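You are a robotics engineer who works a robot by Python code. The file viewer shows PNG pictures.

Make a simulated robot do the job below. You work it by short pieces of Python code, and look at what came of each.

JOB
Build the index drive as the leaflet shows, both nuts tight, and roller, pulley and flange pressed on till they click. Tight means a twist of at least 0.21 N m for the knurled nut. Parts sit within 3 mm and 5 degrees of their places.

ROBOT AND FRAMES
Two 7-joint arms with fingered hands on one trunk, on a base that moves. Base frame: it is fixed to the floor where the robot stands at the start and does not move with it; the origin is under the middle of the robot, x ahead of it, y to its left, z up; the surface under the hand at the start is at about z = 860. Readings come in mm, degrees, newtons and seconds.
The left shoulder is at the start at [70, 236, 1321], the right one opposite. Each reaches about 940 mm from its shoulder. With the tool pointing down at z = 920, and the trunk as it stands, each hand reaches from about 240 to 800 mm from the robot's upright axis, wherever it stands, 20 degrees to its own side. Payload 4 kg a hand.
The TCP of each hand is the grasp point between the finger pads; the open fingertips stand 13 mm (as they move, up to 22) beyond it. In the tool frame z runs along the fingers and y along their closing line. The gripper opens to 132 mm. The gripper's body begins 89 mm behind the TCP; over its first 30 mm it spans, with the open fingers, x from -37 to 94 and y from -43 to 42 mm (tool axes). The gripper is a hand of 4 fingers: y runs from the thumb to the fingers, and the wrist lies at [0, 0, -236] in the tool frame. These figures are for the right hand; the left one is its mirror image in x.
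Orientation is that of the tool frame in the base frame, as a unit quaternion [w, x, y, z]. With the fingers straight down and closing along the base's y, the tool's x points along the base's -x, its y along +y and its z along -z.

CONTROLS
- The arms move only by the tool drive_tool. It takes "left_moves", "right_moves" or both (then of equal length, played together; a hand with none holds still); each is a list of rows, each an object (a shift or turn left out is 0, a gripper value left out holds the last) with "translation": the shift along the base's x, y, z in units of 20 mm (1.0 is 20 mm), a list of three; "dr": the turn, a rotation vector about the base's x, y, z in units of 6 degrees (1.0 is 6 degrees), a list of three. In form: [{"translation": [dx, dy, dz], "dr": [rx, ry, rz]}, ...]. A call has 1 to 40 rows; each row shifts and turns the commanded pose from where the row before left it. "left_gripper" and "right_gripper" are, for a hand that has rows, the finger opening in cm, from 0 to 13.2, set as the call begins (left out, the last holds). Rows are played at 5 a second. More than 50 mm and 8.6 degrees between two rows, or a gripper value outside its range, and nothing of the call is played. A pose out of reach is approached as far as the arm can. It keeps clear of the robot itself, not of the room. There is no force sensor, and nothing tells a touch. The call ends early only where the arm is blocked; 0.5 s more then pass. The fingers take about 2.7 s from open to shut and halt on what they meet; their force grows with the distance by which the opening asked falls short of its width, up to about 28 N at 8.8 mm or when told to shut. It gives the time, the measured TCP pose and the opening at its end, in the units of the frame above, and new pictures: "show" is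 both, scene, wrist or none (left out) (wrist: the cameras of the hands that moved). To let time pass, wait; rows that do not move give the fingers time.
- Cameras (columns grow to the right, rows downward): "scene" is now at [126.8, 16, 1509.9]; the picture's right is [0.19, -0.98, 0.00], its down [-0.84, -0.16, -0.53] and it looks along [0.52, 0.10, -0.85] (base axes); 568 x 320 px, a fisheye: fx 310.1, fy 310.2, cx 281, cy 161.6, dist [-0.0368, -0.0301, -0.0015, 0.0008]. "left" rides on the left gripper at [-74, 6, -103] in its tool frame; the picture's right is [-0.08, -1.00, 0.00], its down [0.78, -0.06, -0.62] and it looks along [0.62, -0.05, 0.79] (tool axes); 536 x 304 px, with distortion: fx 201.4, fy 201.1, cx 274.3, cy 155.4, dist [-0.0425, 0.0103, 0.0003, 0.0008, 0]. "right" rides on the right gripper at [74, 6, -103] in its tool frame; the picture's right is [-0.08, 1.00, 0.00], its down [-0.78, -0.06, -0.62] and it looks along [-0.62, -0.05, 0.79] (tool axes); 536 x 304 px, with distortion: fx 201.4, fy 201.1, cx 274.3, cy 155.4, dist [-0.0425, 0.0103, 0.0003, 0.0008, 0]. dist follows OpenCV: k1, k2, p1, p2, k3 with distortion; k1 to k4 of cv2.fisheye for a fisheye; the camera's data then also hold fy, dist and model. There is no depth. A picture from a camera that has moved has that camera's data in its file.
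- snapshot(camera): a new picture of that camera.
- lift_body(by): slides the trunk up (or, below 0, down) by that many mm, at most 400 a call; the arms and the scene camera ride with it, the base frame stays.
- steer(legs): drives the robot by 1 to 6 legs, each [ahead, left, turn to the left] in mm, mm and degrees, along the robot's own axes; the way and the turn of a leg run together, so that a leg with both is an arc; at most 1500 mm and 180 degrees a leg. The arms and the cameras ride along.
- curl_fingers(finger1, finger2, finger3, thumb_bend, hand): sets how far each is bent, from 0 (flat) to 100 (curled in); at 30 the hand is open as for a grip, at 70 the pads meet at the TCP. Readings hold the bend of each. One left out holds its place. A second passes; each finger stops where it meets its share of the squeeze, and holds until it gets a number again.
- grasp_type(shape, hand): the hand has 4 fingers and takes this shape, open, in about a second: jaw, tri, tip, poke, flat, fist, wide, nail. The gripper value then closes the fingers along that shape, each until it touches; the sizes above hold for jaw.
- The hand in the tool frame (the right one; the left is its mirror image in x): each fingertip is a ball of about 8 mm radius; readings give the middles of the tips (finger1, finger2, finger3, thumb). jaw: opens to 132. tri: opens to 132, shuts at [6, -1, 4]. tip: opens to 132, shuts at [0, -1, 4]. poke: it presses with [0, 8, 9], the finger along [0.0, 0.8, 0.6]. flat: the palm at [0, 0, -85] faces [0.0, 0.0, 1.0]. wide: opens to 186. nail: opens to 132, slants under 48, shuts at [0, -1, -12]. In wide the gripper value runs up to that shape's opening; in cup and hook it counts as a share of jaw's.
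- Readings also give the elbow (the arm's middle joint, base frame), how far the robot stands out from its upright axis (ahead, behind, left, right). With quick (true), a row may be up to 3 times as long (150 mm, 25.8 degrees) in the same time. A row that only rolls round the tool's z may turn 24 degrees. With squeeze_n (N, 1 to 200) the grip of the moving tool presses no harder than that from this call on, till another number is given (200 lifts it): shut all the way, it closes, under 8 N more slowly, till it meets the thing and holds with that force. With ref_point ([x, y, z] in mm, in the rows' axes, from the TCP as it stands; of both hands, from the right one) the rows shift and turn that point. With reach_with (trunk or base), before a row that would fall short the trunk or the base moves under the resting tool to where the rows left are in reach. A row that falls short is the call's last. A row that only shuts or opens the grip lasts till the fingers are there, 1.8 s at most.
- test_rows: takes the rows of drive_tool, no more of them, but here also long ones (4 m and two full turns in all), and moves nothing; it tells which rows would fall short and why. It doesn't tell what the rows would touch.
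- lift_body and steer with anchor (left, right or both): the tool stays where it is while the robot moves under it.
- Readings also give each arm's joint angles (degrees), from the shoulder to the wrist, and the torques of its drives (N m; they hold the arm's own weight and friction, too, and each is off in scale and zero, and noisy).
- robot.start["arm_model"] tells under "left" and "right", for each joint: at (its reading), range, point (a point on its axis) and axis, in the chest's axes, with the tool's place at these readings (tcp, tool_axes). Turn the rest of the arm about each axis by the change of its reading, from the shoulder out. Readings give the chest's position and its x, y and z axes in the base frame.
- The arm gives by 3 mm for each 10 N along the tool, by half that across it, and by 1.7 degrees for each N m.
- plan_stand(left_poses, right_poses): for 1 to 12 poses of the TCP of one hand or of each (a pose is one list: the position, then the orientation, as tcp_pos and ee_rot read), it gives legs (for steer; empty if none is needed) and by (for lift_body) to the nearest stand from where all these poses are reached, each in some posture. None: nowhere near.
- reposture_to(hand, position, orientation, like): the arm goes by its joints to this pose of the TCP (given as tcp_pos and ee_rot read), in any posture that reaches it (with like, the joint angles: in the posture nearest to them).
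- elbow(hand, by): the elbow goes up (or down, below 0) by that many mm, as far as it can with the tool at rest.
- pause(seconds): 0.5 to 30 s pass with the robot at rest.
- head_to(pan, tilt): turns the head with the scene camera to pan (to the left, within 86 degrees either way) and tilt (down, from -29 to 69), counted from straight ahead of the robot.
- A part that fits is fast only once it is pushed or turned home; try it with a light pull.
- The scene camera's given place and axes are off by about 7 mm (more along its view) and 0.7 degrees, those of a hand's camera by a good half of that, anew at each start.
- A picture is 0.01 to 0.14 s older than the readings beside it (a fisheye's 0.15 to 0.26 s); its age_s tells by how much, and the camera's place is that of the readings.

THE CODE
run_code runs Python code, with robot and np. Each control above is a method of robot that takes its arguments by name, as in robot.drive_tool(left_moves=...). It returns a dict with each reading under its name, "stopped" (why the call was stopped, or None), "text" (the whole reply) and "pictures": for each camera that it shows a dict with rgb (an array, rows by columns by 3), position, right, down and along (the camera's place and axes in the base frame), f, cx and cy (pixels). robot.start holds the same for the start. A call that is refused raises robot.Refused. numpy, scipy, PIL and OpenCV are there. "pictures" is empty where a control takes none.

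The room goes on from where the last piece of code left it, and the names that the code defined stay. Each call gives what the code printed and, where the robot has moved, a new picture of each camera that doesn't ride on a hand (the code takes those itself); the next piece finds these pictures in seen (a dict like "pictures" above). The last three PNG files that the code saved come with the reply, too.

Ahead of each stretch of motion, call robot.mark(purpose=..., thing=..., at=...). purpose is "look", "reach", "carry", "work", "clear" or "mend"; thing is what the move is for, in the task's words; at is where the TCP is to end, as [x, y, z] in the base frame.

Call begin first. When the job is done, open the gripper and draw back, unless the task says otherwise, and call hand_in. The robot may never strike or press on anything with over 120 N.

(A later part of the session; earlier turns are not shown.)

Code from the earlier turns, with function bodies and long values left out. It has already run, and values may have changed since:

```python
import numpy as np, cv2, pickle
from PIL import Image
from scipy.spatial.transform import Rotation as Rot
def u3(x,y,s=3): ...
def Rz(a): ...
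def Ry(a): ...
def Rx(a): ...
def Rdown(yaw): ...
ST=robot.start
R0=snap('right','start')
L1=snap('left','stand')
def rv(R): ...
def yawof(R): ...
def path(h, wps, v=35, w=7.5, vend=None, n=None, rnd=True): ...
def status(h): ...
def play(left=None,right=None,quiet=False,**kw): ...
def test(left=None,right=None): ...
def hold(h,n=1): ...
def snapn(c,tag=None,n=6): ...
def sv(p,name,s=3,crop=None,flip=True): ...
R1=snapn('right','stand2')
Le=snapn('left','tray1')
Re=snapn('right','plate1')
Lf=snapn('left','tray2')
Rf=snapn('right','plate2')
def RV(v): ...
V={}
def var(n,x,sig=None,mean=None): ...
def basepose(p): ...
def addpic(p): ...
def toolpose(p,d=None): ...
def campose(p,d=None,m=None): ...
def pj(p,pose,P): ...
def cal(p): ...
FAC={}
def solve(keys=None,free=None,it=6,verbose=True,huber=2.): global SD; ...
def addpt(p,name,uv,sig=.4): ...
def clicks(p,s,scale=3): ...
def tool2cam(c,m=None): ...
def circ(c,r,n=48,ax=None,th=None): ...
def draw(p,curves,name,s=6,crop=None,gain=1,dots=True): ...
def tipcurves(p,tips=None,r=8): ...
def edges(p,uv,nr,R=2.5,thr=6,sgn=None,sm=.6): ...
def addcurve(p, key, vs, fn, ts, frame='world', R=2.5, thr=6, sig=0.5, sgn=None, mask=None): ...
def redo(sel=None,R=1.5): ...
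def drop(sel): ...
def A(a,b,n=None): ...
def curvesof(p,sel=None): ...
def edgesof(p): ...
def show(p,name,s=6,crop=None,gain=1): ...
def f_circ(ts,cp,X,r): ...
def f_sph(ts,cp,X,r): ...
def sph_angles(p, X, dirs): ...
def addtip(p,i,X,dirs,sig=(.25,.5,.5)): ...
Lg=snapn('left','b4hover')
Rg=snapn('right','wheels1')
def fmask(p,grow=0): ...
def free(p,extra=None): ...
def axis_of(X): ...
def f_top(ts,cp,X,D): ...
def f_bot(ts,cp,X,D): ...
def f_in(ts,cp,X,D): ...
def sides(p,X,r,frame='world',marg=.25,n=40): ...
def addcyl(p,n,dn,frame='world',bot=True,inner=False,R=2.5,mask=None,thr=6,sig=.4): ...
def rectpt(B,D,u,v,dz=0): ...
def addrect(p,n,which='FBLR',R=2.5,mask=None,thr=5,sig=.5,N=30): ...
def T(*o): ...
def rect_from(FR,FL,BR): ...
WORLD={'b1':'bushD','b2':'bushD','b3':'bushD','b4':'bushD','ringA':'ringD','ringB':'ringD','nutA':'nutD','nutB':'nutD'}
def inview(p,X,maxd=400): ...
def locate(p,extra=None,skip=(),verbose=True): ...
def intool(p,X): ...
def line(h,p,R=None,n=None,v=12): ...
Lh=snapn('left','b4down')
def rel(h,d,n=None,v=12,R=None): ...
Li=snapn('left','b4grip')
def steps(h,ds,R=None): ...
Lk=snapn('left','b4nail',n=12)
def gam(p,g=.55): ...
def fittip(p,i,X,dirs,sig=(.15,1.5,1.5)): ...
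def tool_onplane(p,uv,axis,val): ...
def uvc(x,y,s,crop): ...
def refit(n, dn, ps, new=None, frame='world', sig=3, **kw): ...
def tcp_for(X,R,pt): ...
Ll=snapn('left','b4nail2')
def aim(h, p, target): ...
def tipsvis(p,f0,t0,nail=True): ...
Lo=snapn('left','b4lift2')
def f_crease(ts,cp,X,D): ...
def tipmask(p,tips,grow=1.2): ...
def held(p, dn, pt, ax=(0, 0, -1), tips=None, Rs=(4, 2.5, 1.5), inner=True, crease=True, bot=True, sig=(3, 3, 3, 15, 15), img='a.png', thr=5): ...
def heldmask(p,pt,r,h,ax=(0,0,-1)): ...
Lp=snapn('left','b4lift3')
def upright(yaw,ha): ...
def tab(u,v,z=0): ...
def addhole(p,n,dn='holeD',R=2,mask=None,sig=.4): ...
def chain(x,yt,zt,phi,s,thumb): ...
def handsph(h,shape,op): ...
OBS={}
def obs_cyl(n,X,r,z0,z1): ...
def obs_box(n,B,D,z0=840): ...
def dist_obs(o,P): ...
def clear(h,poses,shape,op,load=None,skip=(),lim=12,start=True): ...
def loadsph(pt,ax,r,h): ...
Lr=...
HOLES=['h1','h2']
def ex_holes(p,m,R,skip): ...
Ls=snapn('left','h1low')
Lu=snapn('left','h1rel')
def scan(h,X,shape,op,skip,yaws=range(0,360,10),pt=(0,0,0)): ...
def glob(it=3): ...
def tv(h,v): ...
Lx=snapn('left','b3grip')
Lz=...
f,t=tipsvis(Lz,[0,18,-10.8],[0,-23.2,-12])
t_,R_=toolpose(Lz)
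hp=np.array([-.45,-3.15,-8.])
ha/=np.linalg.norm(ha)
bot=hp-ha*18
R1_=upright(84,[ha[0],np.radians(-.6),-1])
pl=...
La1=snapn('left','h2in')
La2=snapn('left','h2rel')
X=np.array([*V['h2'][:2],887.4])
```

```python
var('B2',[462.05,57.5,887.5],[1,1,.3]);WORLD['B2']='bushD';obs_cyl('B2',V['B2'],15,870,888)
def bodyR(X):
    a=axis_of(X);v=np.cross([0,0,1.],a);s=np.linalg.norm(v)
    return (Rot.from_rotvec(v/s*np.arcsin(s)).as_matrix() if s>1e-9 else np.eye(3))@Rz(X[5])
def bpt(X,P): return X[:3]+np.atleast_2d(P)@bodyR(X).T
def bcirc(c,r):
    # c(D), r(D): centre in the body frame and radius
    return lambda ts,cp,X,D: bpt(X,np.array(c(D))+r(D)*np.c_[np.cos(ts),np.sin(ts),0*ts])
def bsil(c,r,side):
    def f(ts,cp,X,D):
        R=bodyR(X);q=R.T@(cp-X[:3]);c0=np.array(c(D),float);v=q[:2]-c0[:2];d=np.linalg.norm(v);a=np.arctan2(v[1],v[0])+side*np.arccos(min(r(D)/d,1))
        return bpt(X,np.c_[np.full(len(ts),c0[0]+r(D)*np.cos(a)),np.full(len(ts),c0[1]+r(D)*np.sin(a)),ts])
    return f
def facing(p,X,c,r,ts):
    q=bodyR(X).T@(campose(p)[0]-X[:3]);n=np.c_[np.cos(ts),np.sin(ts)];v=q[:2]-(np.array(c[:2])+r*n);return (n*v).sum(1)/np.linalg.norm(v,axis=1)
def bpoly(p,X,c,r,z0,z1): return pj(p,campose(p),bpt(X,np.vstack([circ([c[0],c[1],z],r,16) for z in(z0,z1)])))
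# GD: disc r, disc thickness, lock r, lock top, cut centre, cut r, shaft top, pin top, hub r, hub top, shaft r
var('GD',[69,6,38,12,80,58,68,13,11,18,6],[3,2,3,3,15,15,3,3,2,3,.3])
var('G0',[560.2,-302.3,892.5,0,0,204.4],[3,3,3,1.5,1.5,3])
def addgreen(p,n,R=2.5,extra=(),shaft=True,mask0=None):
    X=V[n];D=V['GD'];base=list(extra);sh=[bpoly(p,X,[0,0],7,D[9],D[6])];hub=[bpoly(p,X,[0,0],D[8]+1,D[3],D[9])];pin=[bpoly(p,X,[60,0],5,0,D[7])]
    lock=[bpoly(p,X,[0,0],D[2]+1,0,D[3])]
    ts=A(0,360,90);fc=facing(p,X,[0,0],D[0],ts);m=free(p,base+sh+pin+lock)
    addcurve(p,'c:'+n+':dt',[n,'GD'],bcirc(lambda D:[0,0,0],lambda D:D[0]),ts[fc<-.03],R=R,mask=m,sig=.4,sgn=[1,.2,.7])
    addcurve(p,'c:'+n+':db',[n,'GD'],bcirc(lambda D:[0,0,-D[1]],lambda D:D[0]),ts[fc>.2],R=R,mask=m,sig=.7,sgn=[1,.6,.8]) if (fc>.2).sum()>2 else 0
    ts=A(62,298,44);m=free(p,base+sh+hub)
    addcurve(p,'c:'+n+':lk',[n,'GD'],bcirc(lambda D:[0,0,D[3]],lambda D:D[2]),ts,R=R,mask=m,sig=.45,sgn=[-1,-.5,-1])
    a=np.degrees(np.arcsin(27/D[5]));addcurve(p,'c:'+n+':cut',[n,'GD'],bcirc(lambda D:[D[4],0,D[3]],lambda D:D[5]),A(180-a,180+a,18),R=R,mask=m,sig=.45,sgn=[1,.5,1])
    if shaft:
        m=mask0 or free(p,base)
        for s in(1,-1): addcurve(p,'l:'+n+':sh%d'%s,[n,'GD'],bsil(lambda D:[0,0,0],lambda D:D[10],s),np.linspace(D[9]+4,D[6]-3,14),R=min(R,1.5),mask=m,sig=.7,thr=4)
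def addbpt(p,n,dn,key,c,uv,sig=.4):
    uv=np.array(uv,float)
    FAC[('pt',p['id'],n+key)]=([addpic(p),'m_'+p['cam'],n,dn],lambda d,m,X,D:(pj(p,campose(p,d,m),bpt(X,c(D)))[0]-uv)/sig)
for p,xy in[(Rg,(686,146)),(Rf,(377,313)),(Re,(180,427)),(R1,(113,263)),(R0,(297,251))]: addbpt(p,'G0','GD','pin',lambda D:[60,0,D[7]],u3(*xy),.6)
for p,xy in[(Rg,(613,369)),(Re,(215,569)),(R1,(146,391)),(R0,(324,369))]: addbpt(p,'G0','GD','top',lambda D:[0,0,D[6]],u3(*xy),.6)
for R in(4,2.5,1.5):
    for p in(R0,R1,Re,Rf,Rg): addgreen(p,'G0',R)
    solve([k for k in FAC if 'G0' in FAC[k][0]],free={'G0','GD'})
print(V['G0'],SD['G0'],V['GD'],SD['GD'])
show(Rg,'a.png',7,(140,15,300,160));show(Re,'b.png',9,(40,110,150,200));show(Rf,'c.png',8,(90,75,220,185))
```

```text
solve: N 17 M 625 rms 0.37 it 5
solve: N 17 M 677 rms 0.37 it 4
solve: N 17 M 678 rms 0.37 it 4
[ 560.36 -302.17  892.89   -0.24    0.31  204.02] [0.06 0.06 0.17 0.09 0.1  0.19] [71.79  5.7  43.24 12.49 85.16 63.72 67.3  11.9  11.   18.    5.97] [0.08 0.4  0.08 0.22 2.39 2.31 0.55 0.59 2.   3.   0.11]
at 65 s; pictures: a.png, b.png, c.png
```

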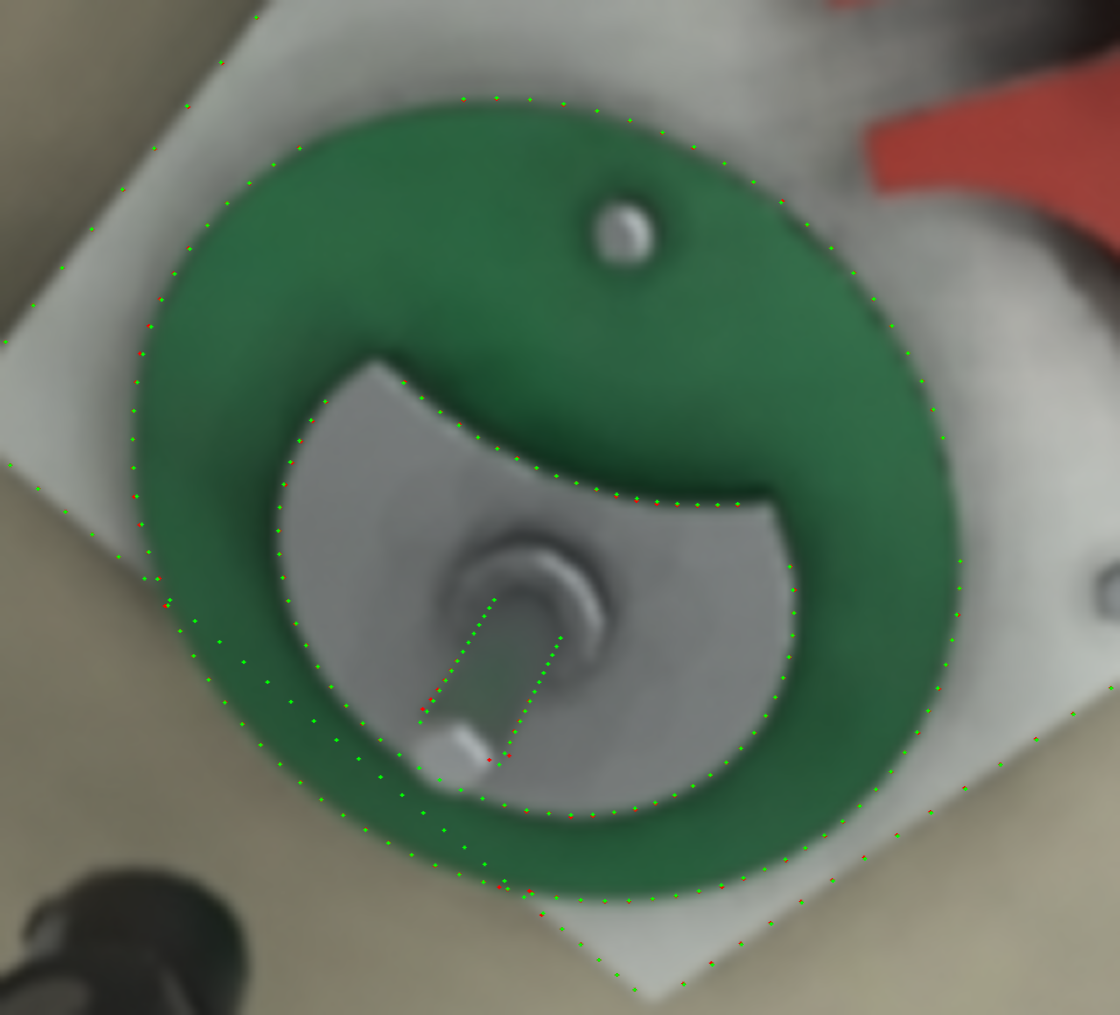

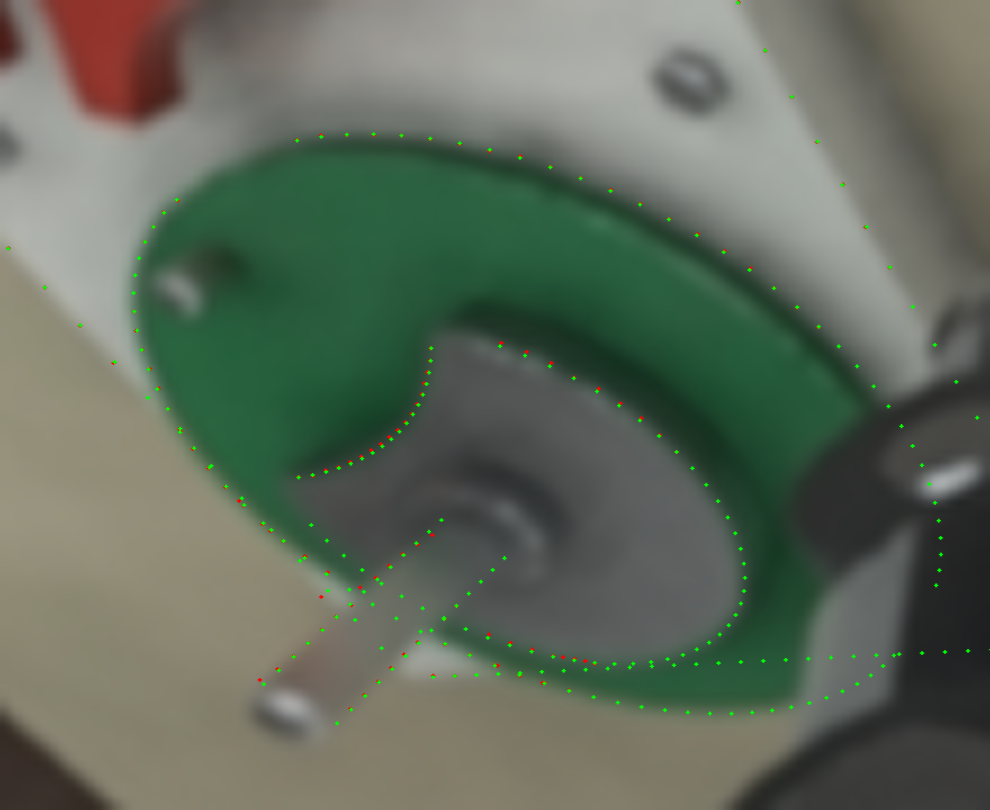

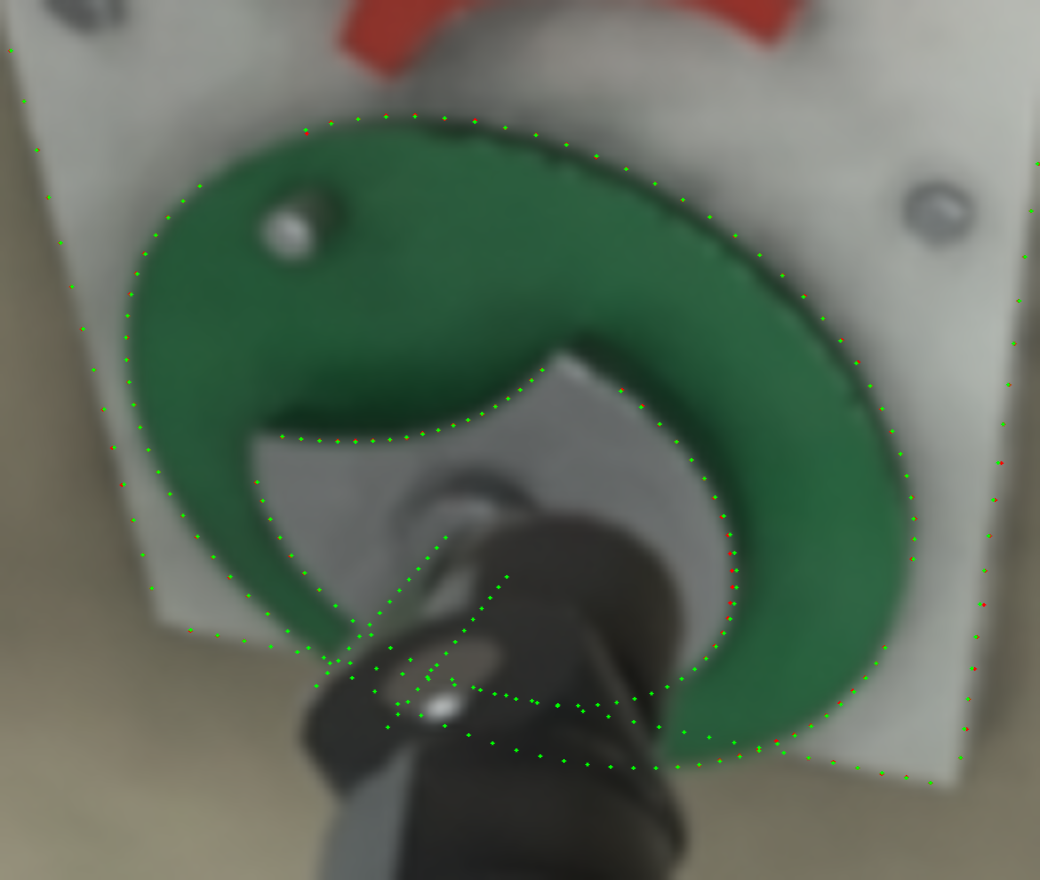

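```python
G=V['G0'];pin_dir=np.array([np.cos(np.radians(G[5])),np.sin(np.radians(G[5])),0])
Rg_=Rdown(G[5]-90);Pg=np.array([G[0],G[1],907.5])-9*pin_dir;print(Pg,yawof(Rg_))
del OBS['gdisc'];obs_cyl('gdisc',G,72,880,893)
robot.mark(purpose='reach',thing='crank wheel (right hand); the left hand draws back from the second bush',at=Pg.tolist())
pr=path('right',[([Pg[0]-12,Pg[1]+4,995],Rdown(100)),(Pg+[0,0,65],Rg_),(Pg+[0,0,25],Rg_)],v=25)
pl=path('left',[([460.5,58.5,905],Rdown(84)),([466,110,945],Rdown(84))],n=len(pr))
c=min(clear('right',pr,'jaw',84),clear('left',pl,'nail',40));print(len(pr))
if test(pl,pr) and c>2:
    play(pl,pr,right_gripper=8.4,squeeze_n=200)
    La3=snapn('left','bushes');Rh=snapn('right','gHover')
    locate(La3,skip=['board']);locate(Rh)
    for R in(2.5,1.5):
        addgreen(Rh,'G0',R);solve([k for k in FAC if k[1]==Rh['id']],free={addpic(Rh)})
    print(toolpose(Rh)[0]-Rh['cmd'][0],V[addpic(Rh)])
    show(gam(La3,.8),'a.png',3);show(gam(Rh,.8),'b.png',3)
```

```text
[ 568.58 -298.51  907.5 ] 114.01741887705023
clearance all > 12
clearance {'plate': (np.float64(4.7), 0, [0.0, 28.0, -11.0]), 'B2': (np.float64(4.7), 0, [0.0, -30.0, -12.0])}
12
every row is in reach
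left t 68.5 meas [465.9 109.4 945.2] d [-0.1 -0.6  0.2] dR [-0.01 -0.16 -0.  ] yaw 84.0 grip 39.8 q [ 114.   17. -117.  122.  -62.   10.   12.] tq [14.55, 0.79, 9.42, -2.84, -0.13, -0.06, 0.14]
right t 68.5 meas [ 569.1 -299.7  933.1] d [ 0.52 -1.19  0.6 ] dR [ 0.41  0.01 -0.19] yaw 113.8 grip 83.5 q [ 114.   48. -129.   96.  -68.   14.  -74.] tq [17.22, -4.19, 7.9, -3.17, 0.13, -0.39, 0.09]
solve: N 6 M 156 rms 0.67 it 4
tool [466.64 109.59 945.21] fit-cmd [ 0.64 -0.41  0.21] [ 0.03 -0.25 -0.06] sd [0.1  0.1  0.19 0.06 0.07 0.05] d [ 0.46  0.14  0.28  0.01 -0.01  0.  ]
solve: N 6 M 122 rms 0.31 it 3
tool [ 568.74 -299.39  933.12] fit-cmd [ 0.15 -0.88  0.62] [ 0.24 -0.03 -0.17] sd [0.17 0.1  0.16 0.04 0.05 0.03] d [-0.44  0.34 -0.34 -0.11 -0.03  0.07]
solve: N 6 M 250 rms 0.64 it 4
solve: N 6 M 250 rms 0.64 it 4
[ 0.23 -1.02  0.24] [-0.36  0.19 -0.72 -0.03 -0.    0.05]
at 69 s; pictures: scene, a.png, b.png
```

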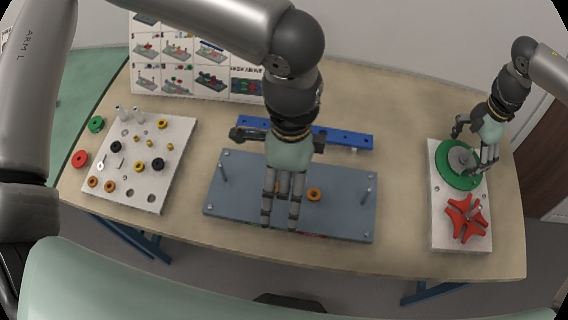

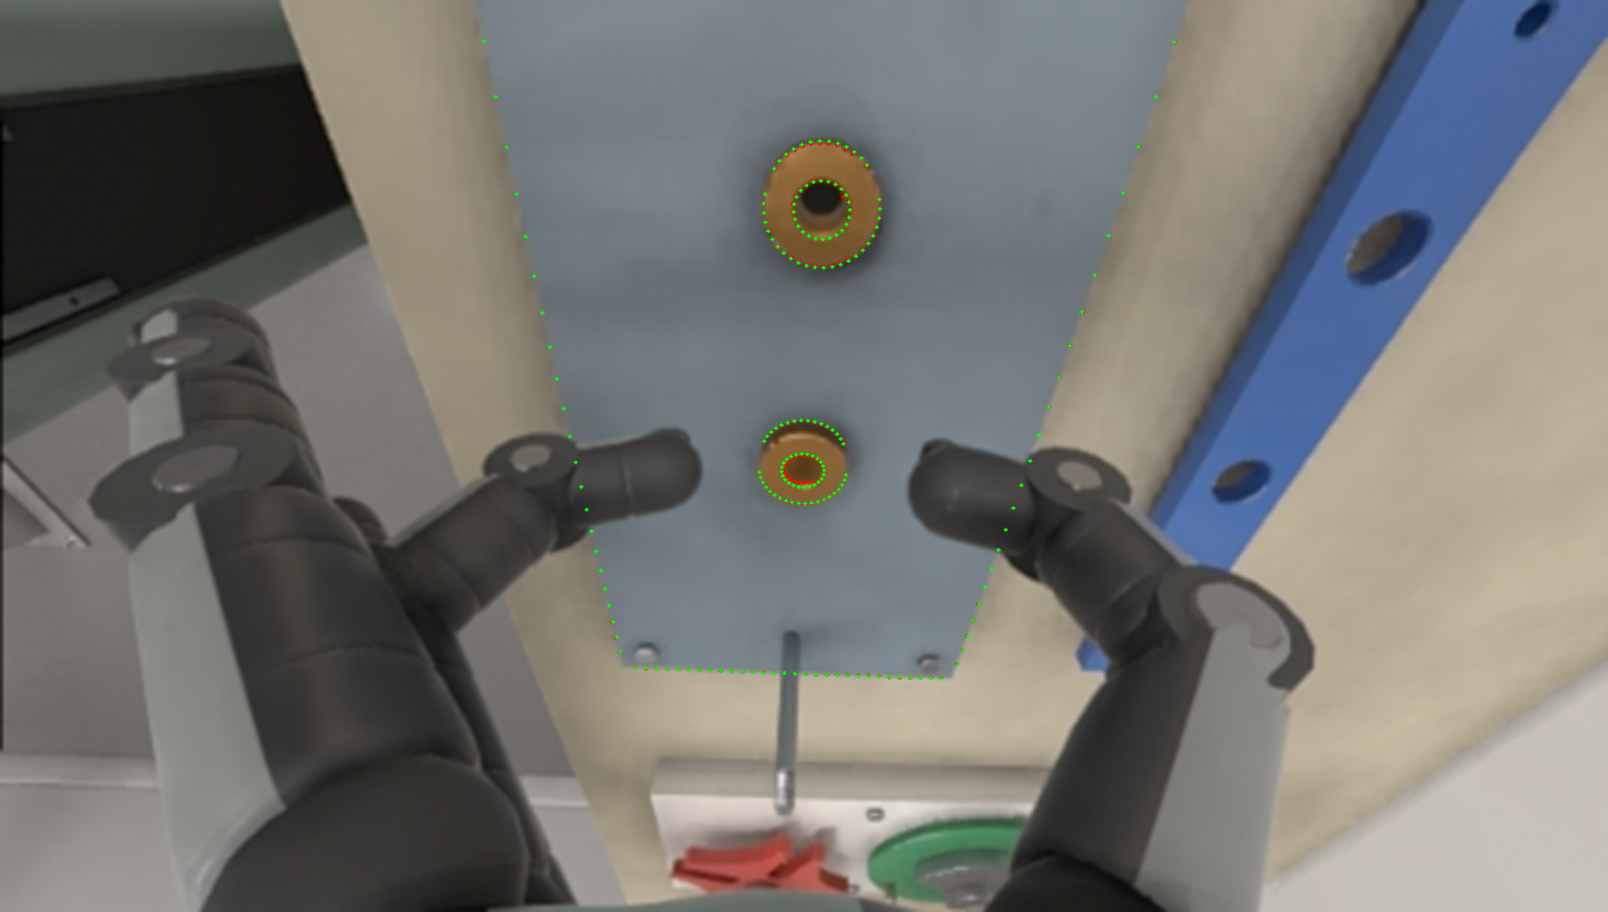

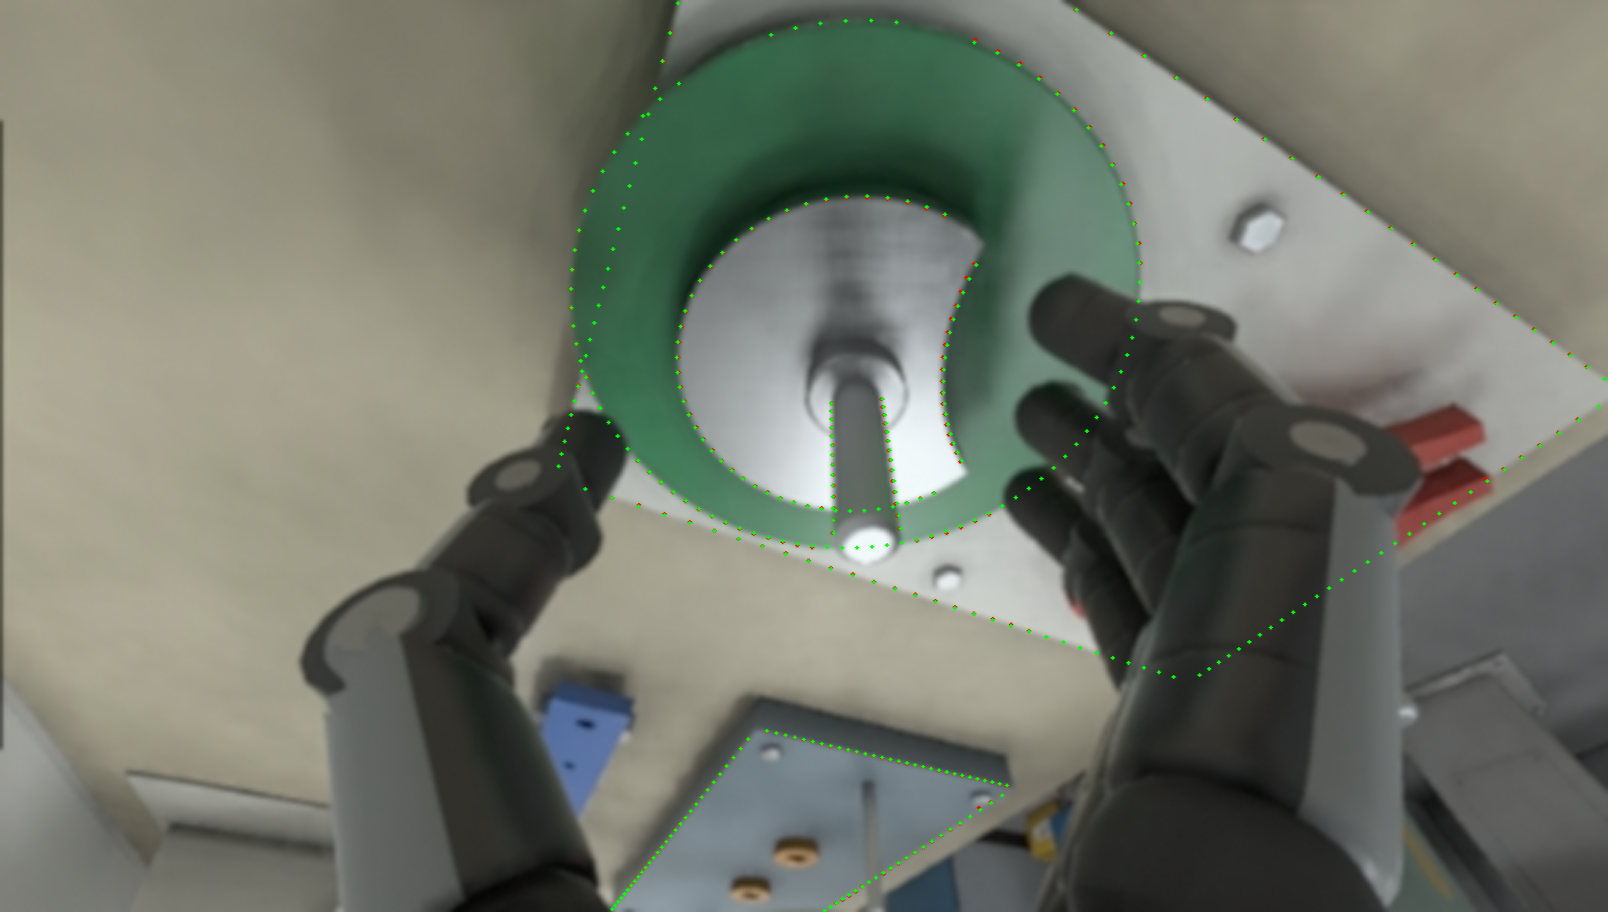

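```python
def f_vsil(side):
    def f(ts,cp,X,D):
        v=cp[:2]-X[:2];a=np.arctan2(v[1],v[0])+side*np.arccos(min(D[0]/np.linalg.norm(v),1))
        return np.c_[np.full(len(ts),X[0]+D[0]*np.cos(a)),np.full(len(ts),X[1]+D[0]*np.sin(a)),ts]
    return f
def addpost(p,n,dn,z0,z1,R=1.5,mask=None,sig=.6,thr=5):
    return sum(addcurve(p,'l:%s:s%d'%(n,s),[n,dn],f_vsil(s),np.linspace(z0,z1,12),R=R,mask=mask or free(p),sig=sig,thr=thr) for s in(1,-1))
var('sL',[*tab(0,145)[:2],954],[1,1,5]);var('sR',[*tab(0,-145)[:2],954],[1,1,5]);var('studD',[4.],.3)
for p in(Re,Rf,R0,L1): addpost(p,'sL','studD',886,935)
for p in(Re,Rf,Rh,Lr,Ls,Lz,La3): addpost(p,'sR','studD',886,935)
for p,n,xy in[(Re,'sL',(1466,201)),(Re,'sR',(600,262)),(Rf,'sR',(1071,359)),(La3,'sR',(785,808)),(Lk,'sL',(80,818)),(L1,'sL',(1294,357))]: addpt(p,n,u3(*xy),1.)
for p in(Lu,): addcyl(p,'B1','bushD',mask=tipmask(p,[(p['tips'][1],7.8),(p['tips'][3],9.3)]))
for p in(La2,): addcyl(p,'B2','bushD',mask=tipmask(p,[(p['tips'][1],7.8),(p['tips'][3],9.3)]))
drop(lambda k:k[1].endswith(':in') and (':B1:' in k[1] or ':B2:' in k[1]))
addbpt(Rh,'G0','GD','top',lambda D:[0,0,D[6]],u3(868,545),.4)
for n,xy in[('wb2',(1260,231)),('wb1',(947,579)),('pbBR',(770,753)),('barR',(586,723)),('barO2',(569,765))]: addpt(Rh,n,u3(*xy),.5)
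glob()
for n in('B1','B2','h1','h2','sL','sR','studD','G0','GD','bushD'): print(n,V[n],SD[n])
r1=T((Lf,1075,226),(Lg,1157,515),(L1,833,309))[0];r1b=T((Lf,1048,317),(L1,835,266))[0];r2b=T((Lf,1220,331),(L1,742,261))[0];print(r1,r1b,r2b)
```

```text
solve: N 437 M 8983 rms 0.44 it 3
solve: N 437 M 8986 rms 0.44 it 3
m_left [-0.68 -3.98  0.6  -0.06  0.07  0.31] [0.13 0.14 0.19 0.02 0.03 0.03]
m_right [ 0.34  1.25  1.63 -0.2  -0.07  0.08] [0.24 0.25 0.31 0.05 0.05 0.05]
tray [531.42 485.32 875.11  -5.93] [0.2  0.19 0.14 0.04]
plate [466.37  99.72 879.14  -5.91] [0.16 0.17 0.15 0.04]
board [ 485.82 -294.46  883.46   -5.91] [0.35 0.36 0.24 0.05]
B1 [471.23 141.37 887.29] [0.17 0.27 0.22]
B2 [462.1   57.17 887.65] [0.2  0.31 0.23]
h1 [470.75 142.04 879.05] [0.16 0.17 0.18]
h2 [461.89  57.51 879.09] [0.18 0.18 0.17]
sL [481.4  243.73 954.58] [0.23 0.44 0.49]
sR [451.43 -44.5  954.67] [0.23 0.31 0.86]
studD [3.86] [0.05]
G0 [ 560.24 -302.24  892.9    -0.13    0.25  204.19] [0.35 0.37 0.26 0.07 0.06 0.15]
GD [71.88  5.53 43.1  12.37 86.16 64.96 67.41 11.72 11.   18.    5.84] [0.09 0.3  0.07 0.14 1.78 1.72 0.29 0.56 2.   3.   0.07]
bushD [14.74  8.67  7.22] [0.02 0.06 0.02]
[486.14 518.61 881.94] [515.47 516.95 880.6 ] [521.25 576.66 881.81]
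at 69 s; pictures: none, as the robot has not moved
```

```python
obs_box('rail1',[501,517.6,881.2,-5.9],[31,8]);obs_box('rail2',[507,577.8,881.2,-5.9],[31,8])
OBS['studL']=('c',V['sL'][:2],4,870,955);OBS['studR']=('c',V['sR'][:2],4,870,955)
obs_cyl('nutB',V['nutB2'],15.5,860,890.5)
scan('left',[*V['roller'][:2],872.5],'nail',24,['roller','tray'],range(0,360,10))
```

```text
0:-6 oil2, 10:-0 nutA, 20:-5 nutA, 30:-8 nutA, 40:-6 nutA, 50:-6 rail2, 60:-3 tb2, 70:-2 tb2, 80:-5 tubeB, 90:-15 tubeB, 100:-18 tubeB, 110:-12 tubeB, 120:-5 nutB, 130:-15 nutB, 140:-1 ringB, 150:-12 nutB, 160:-12 oil2, 170:-11 oil2, 180:-10 oil1, 190:-2 nutA, 200:-7 nutA, 210:-9 nutA, 220:-8 nutA, 230:-3 nutA, 240:-5 tubeB, 250:-14 tubeB, 260:-15 tubeB, 270:-13 tubeB, 280:-17 tubeB, 290:-11 tubeB, 300:-15 tubeB, 310:-12 tubeB, 320:-3 tubeB, 330:-17 tubeA, 340:-14 oil2, 350:-13 oil2
at 69 s; pictures: none, as the robot has not moved
```

```python
for p in(Lk,Ll,Lo,Lp): addcyl(p,'roller','rollD')
for R in(1.5,1.2):
    redo(lambda k:':roller:' in k[1],R=R);solve([k for k in FAC if 'roller' in FAC[k][0]],free={'roller','rollD'})
print(V['roller'],V['rollD'],SD['roller'],SD['rollD'],V['ringA'],V['ringB'],V['ringD'],V['nutA'],V['nutD'])
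tipsvis(Lh,[0,27.6,5.1],[0,-29.5,3.9],nail=False);tipsvis(Li,[0,21.7,5.1],[0,-24.7,3.9],nail=False);tipsvis(Lx,[0,20.4,-11.4],[0,-24,-13])
def scan2(h,X,shape,op,skip,yaws,pt=(0,0,0),tx=0,ty=0,top=3):
    S=handsph(h,shape,op)
    for y in yaws:
        R=Rdown(y)@Rx(tx)@Ry(ty);P=np.array(X,float)-R@np.array(pt,float)+S[:,:3]@R.T;d=[]
        for n,o in OBS.items():
            if n in skip: continue
            e=dist_obs(o,P)-S[:,3];k=e.argmin();d.append((round(e[k],1),n,S[k,:3].round(0).tolist()))
        print(y,[('%.1f'%a,b,c) for a,b,c in sorted(d)[:top]])
scan2('left',[*V['roller'][:2],872.5],'nail',22,['roller','tray'],[4,7,10,55,60,65,70,75,118,122,137,140,143,187,190,232,236,320])
c=pj(Le,campose(Le),V['roller'])[0];im1=draw(gam(Le,.8),curvesof(Le,lambda k:'roller' in k),None,14,(c[0]-20,c[1]-20,c[0]+20,c[1]+20))
ims=[im1]
for p in(Lf,Lk,Lo): c=pj(p,campose(p),V['roller'])[0];ims.append(draw(gam(p,.8),curvesof(p,lambda k:'roller' in k),None,14,(round(c[0])-20,round(c[1])-20,round(c[0])+20,round(c[1])+20)))
Image.fromarray(np.hstack([i[:540,:540] for i in ims])).save('a.png')
```

```text
solve: N 6 M 184 rms 0.53 it 4
solve: N 6 M 184 rms 0.53 it 4
[572.78 496.44 884.94] [6.85 9.46 3.8 ] [0.13 0.11 0.16] [0.1  0.26 2.  ] [620.6  436.89 886.61] [494.33 458.85 886.64] [12.8  11.12  6.64] [542.57 547.43 889.73] [15.03 10.54  4.  ]
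tips [-0.   27.83  5.48] [ -0.01 -29.6    4.07] z 884.52 886.05 gap 40.44 mid -0.14
tips [ 0.   21.97  5.33] [ -0.01 -24.84   4.07] z 884.66 886.21 gap 29.81 mid -0.69
tips [  0.    20.44 -11.33] [  0.   -24.07 -13.07] z 883.29 884.46 gap 27.51 mid -1.07
4 [('-3.0', 'oil2', [0.0, -42.0, -21.0]), ('3.6', 'nutA', [0.0, 40.0, -19.0]), ('8.0', 'tb2', [0.0, -21.0, -12.0])]
7 [('-0.9', 'oil2', [0.0, -42.0, -21.0]), ('1.8', 'nutA', [0.0, 40.0, -19.0]), ('6.9', 'tb2', [0.0, -21.0, -12.0])]
10 [('-0.0', 'nutA', [0.0, 40.0, -19.0]), ('1.3', 'oil2', [0.0, -42.0, -21.0]), ('5.9', 'tb2', [0.0, -21.0, -12.0])]
55 [('-5.5', 'rail2', [-23.0, 101.0, -11.0]), ('-2.8', 'tb2', [0.0, -21.0, -12.0]), ('0.3', 'washB', [-23.0, 101.0, -11.0])]
60 [('-2.6', 'tb2', [0.0, -21.0, -12.0]), ('-2.0', 'washB', [-23.0, 101.0, -11.0]), ('0.3', 'rail2', [-23.0, 101.0, -11.0])]
65 [('-2.0', 'tb2', [0.0, -21.0, -12.0]), ('0.9', 'washB', [-23.0, 101.0, -11.0]), ('3.6', 'rail1', [23.0, 97.0, -15.0])]
70 [('-1.1', 'tb2', [0.0, -21.0, -12.0]), ('4.7', 'tubeB', [0.0, -56.0, -51.0]), ('5.5', 'tb1', [23.0, 101.0, -11.0])]
75 [('-2.3', 'tb1', [23.0, 101.0, -11.0]), ('-0.2', 'tubeB', [0.0, -56.0, -51.0]), ('-0.0', 'tb2', [0.0, -21.0, -12.0])]
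118 [('-3.8', 'tubeB', [0.0, -56.0, -51.0]), ('-1.6', 'nutB', [23.0, 101.0, -11.0]), ('0.3', 'ringB', [-23.0, 92.0, -19.0])]
122 [('-8.3', 'nutB', [23.0, 101.0, -11.0]), ('-4.2', 'ringB', [-23.0, 97.0, -15.0]), ('0.1', 'tubeB', [0.0, -56.0, -51.0])]
137 [('-5.9', 'nutB', [23.0, 101.0, -11.0]), ('-3.7', 'ringB', [-23.0, 92.0, -19.0]), ('3.7', 'oil2', [0.0, 44.0, -26.0])]
140 [('-1.3', 'ringB', [-23.0, 92.0, -19.0]), ('-0.8', 'nutB', [23.0, 101.0, -11.0]), ('1.4', 'oil2', [0.0, 44.0, -26.0])]
143 [('-0.8', 'oil2', [0.0, 44.0, -26.0]), ('-0.5', 'nutB', [-23.0, 101.0, -11.0]), ('2.5', 'ringB', [-23.0, 92.0, -19.0])]
187 [('-6.7', 'oil1', [-23.0, 101.0, -11.0]), ('0.0', 'nutA', [0.0, -42.0, -21.0]), ('0.4', 'oil2', [0.0, 44.0, -26.0])]
190 [('-1.8', 'nutA', [0.0, -42.0, -21.0]), ('-1.3', 'oil1', [-23.0, 101.0, -11.0]), ('2.7', 'oil2', [0.0, 44.0, -26.0])]
232 [('-1.5', 'nutA', [0.0, -42.0, -21.0]), ('-1.3', 'tb2', [0.0, 24.0, -13.0]), ('-1.0', 'ringA', [-23.0, 92.0, -19.0])]
236 [('-2.4', 'tubeB', [23.0, 51.0, -60.0]), ('-1.3', 'tb2', [0.0, 24.0, -13.0]), ('-0.4', 'ringA', [-23.0, 92.0, -19.0])]
320 [('-3.1', 'tubeB', [-23.0, 51.0, -60.0]), ('-0.9', 'tubeA', [-23.0, 97.0, -15.0]), ('0.1', 'oil2', [0.0, -42.0, -21.0])]
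at 69 s; pictures: none, as the robot has not moved
```

```python
G=V['G0'];pin_dir=np.array([np.cos(np.radians(G[5])),np.sin(np.radians(G[5])),0])
Rg_=Rdown(G[5]-90);Pg=np.array([G[0],G[1],G[2]+14.9])-9*pin_dir
Rr_=Rdown(72)@Rx(-.8);Pr=tcp_for(V['roller'],Rr_,[0,-.8,-10]);Pr[2]=872.5
robot.mark(purpose='reach',thing='crank wheel (right hand), roller (left hand)',at=Pg.tolist())
pl=path('left',[([480,170,980],Rdown(82)),([530,380,975],Rdown(75)),(Pr+[-8,-12,75],Rr_),(Pr+[0,0,55],Rr_),(Pr+[0,0,22],Rr_)],v=34)
pr=line('right',aim('right',Rh,Pg),Rg_,n=7)
c=min(clear('right',pr,'jaw',84),clear('left',pl,'nail',30));print(len(pl))
if test(pl,pr):
    play(pl,pr,left_gripper=2.2)
    La4=snapn('left','rollHover');Ri=snapn('right','gDown')
    locate(La4,skip=['board','B1','B2']);locate(Ri,skip=['B1','B2'])
    for R in(2.5,1.5):
        addgreen(Ri,'G0',R);solve([k for k in FAC if k[1]==Ri['id']],free={addpic(Ri)})
    print(toolpose(Ri)[0],toolpose(Ri)[0]-Ri['cmd'][0],V[addpic(Ri)],'wheel in tool',intool(Ri,V['G0']),ST['right_fingertips'])
    show(gam(La4,.8),'a.png',3);show(gam(Ri,.8),'b.png',3)
```

```text
clearance {'board': (np.float64(10.7), 7, [0.0, -52.0, 4.0]), 'gdisc': (np.float64(1.5), 7, [0.0, -52.0, 4.0])}
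clearance {'tubeB': (np.float64(4.2), 15, [0.0, -52.0, -36.0])}
15
every row is in reach
left t 72.5 meas [572.8 497.8 893.8] d [ 0.92  1.07 -0.7 ] dR [ 0.06  0.17 -0.07] yaw 71.9 grip 22.2 q [ 115.   67. -132.  101.  -70.    6.  -70.] tq [12.78, -8.87, 11.06, -1.52, -0.27, -0.05, 0.15]
right t 72.5 meas [ 568.9 -295.9  908.5] d [0.6  1.55 0.94] dR [-0.13  0.22 -0.11] yaw 114.1 grip 83.8 q [ 109.   48. -125.   95.  -68.   10.  -75.] tq [16.16, -3.1, 7.14, -2.91, 0.03, -0.42, 0.09]
solve: N 6 M 149 rms 0.58 it 4
tool [573.15 497.45 894.08] fit-cmd [ 1.26  0.72 -0.42] [-0.06  0.2  -0.18] sd [0.07 0.07 0.08 0.03 0.04 0.03] d [ 0.12 -0.29 -0.35 -0.07  0.04 -0.09]
solve: N 6 M 86 rms 0.45 it 4
tool [ 568.25 -296.47  908.35] fit-cmd [-0.06  0.97  0.8 ] [-0.14  0.21 -0.02] sd [0.16 0.1  0.17 0.05 0.06 0.04] d [-0.59 -0.9  -0.75 -0.05 -0.03  0.1 ]
solve: N 6 M 212 rms 0.53 it 4
solve: N 6 M 213 rms 0.53 it 4
[ 568.27 -296.55  908.06] [-0.04  0.9   0.51] [-0.57 -0.98 -1.04  0.01 -0.02  0.1 ] wheel in tool [ 1.91  9.59 15.2 ] [[23.4, 50.2, 5.4], [-0.2, 50.4, 5.3], [-24.0, 49.5, 4.4], [-0.1, -51.7, 4.4]]
at 73 s; pictures: scene, a.png, b.png
```

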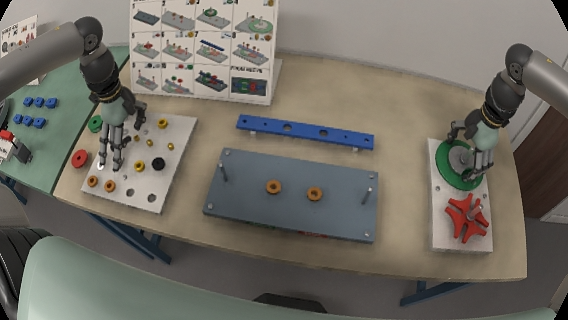

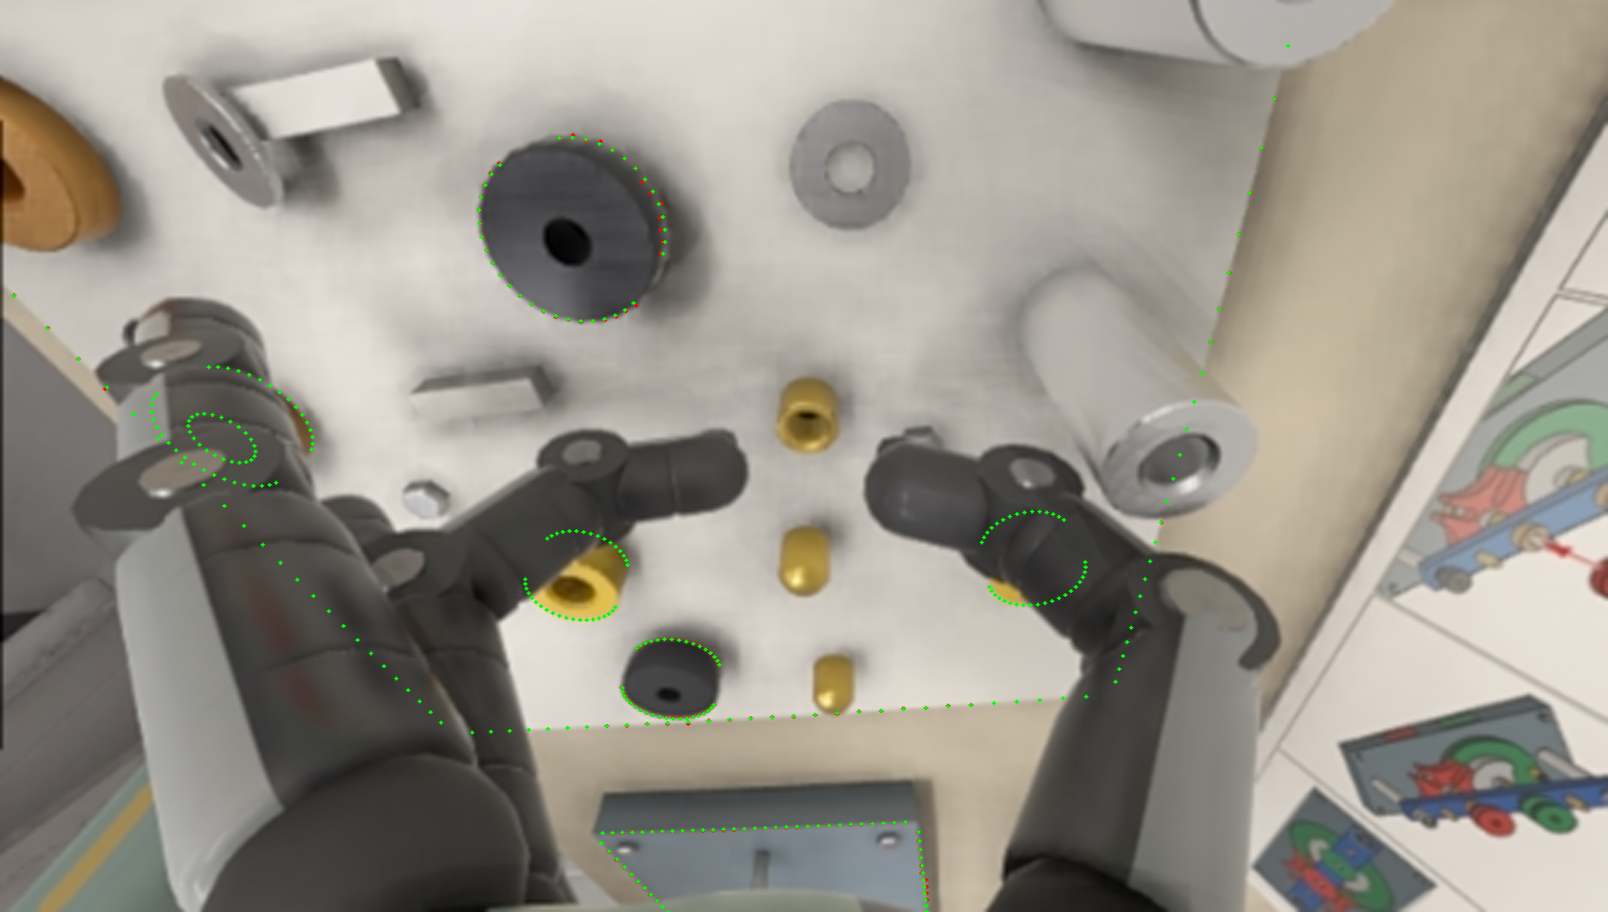

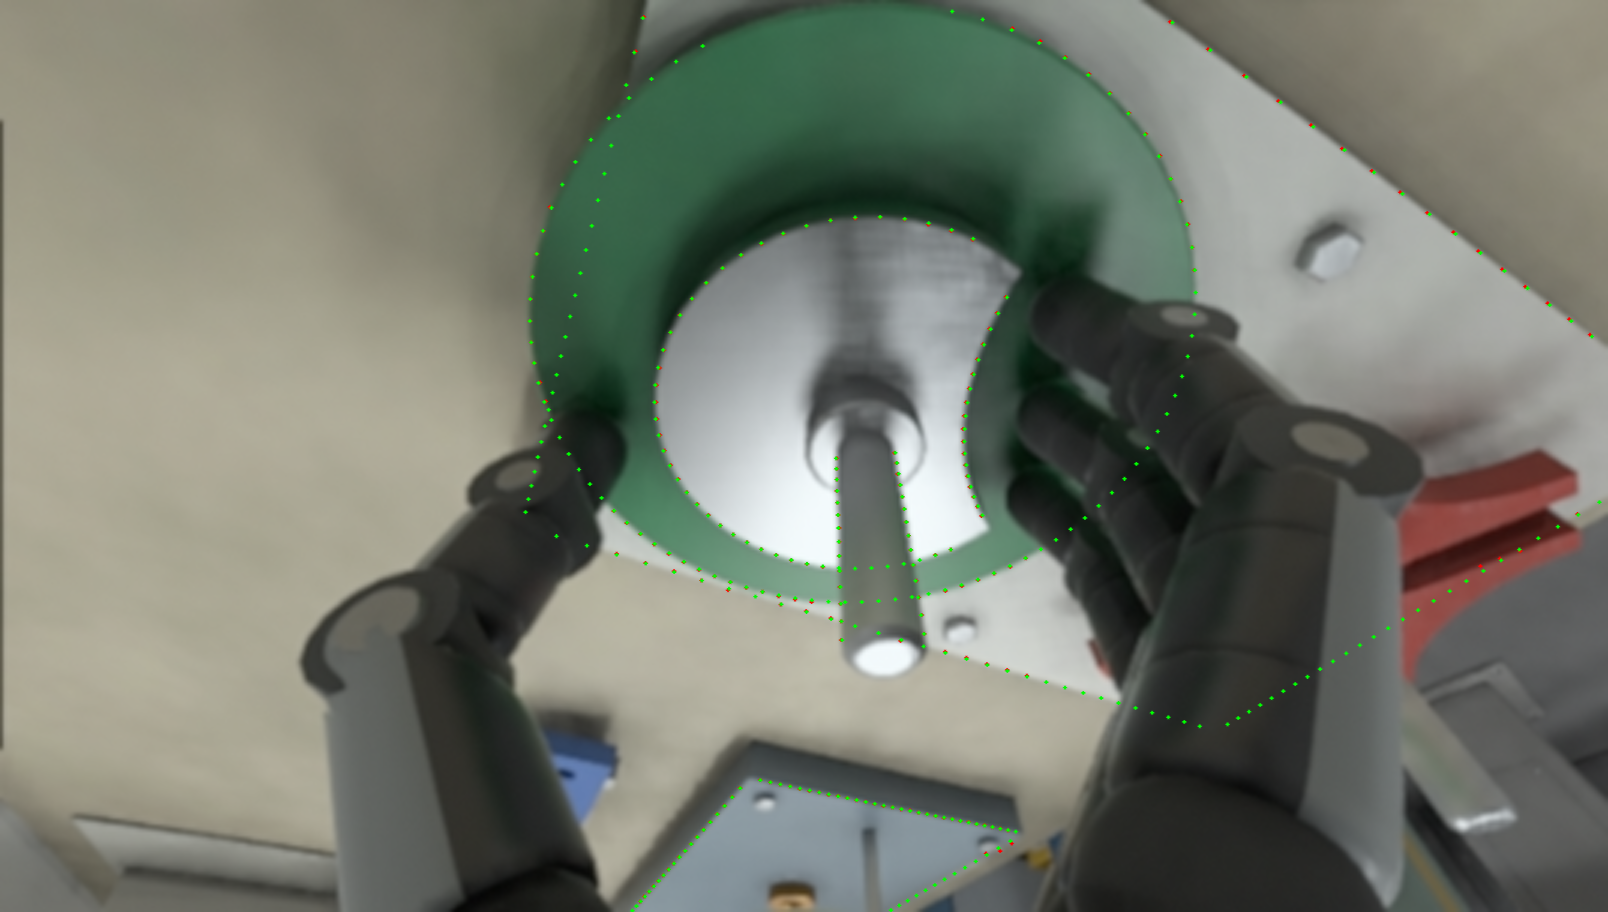

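```python
play(right=steps('right',[tv('right',[1.7,.5,.7])]))
play(right=hold('right',5),right_gripper=0,squeeze_n=200);print(ST['right_fingertips'],ST['right_bend'])
def fitgreen(p,init,img='a.png',Rs=(4,2.5,1.5),shaft=True,sig=(3,3,3,3,3,4)):
    n='G%d'%p['id'];var(n,init,sig)
    for R in Rs:
        addgreen(p,n,R,shaft=shaft);solve([k for k in FAC if n in FAC[k][0]],free={n},verbose=R==Rs[-1])
    X=V[n].copy();t,Rt=toolpose(p);Rb=Rt.T@bodyR(X)
    print('wheel world',X,'sd',SD[n],'| in tool',Rt.T@(X[:3]-t),'axis',np.degrees(Rb[:2,2]),'pin dir',np.degrees(np.arctan2(Rb[1,0],Rb[0,0])).round(2))
    if img: show(gam(p,.8),img,3)
    drop(lambda k:k[0]==p['id'] and ':'+n+':' in k[1]);return Rt.T@(X[:3]-t),Rb
def bodyinit(p,pt,Rb):
    t,Rt=toolpose(p);R=Rt@Rb;a=R[:,2];X=np.array([*(t+Rt@pt),np.degrees(np.arctan(a[0]/a[2])),np.degrees(np.arctan(a[1]/a[2])),0]);Q=bodyR(X).T@R;X[5]=np.degrees(np.arctan2(Q[1,0],Q[0,0]));return X
Rj=snapn('right','gGrip');locate(Rj,skip=['B1','B2'],extra=[bpoly(Ri,V['G0'],[0,0],74,-6,0)])
gp,gR=fitgreen(Rj,V['G0'])
```

```text
right t 73.0 meas [ 568.8 -298.9  908.2] d [0.26 0.3  1.34] dR [-0.13  0.22 -0.11] yaw 114.1 grip 83.8 q [ 109.   48. -125.   94.  -68.   11.  -76.] tq [15.53, -2.69, 6.33, -3.44, 0.11, -0.52, 0.03]
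right t 74.5 meas [ 568.8 -298.5  908.4] d [0.26 0.7  1.54] dR [-0.1   0.48  0.05] yaw 114.2 grip 65.7 q [ 109.   48. -125.   94.  -69.   11.  -76.] tq [15.28, -3.26, 6.66, -2.73, 0.67, -0.34, 0.04]
[[22.7, 42.1, 4.7], [0.6, 37.1, 5.4], [-23.1, 42.0, 5.4], [0.0, -43.3, 3.7]] [49.0, 53.0, 49.0, 50.0]
solve: N 6 M 85 rms 0.44 it 4
tool [ 568.44 -298.33  908.69] fit-cmd [-0.11  0.88  1.83] [-0.21  0.3   0.  ] sd [0.16 0.1  0.18 0.05 0.06 0.04] d [-0.28 -0.96 -0.74 -0.04 -0.09  0.07]
solve: N 6 M 106 rms 0.41 it 3
wheel world [ 560.17 -302.19  893.41   -0.14    0.31  204.54] sd [0.04 0.04 0.08 0.07 0.08 0.47] | in tool [ 0.12  9.02 15.34] axis [-0.27  0.36] pin dir 89.66
at 75 s; pictures: scene, a.png
```

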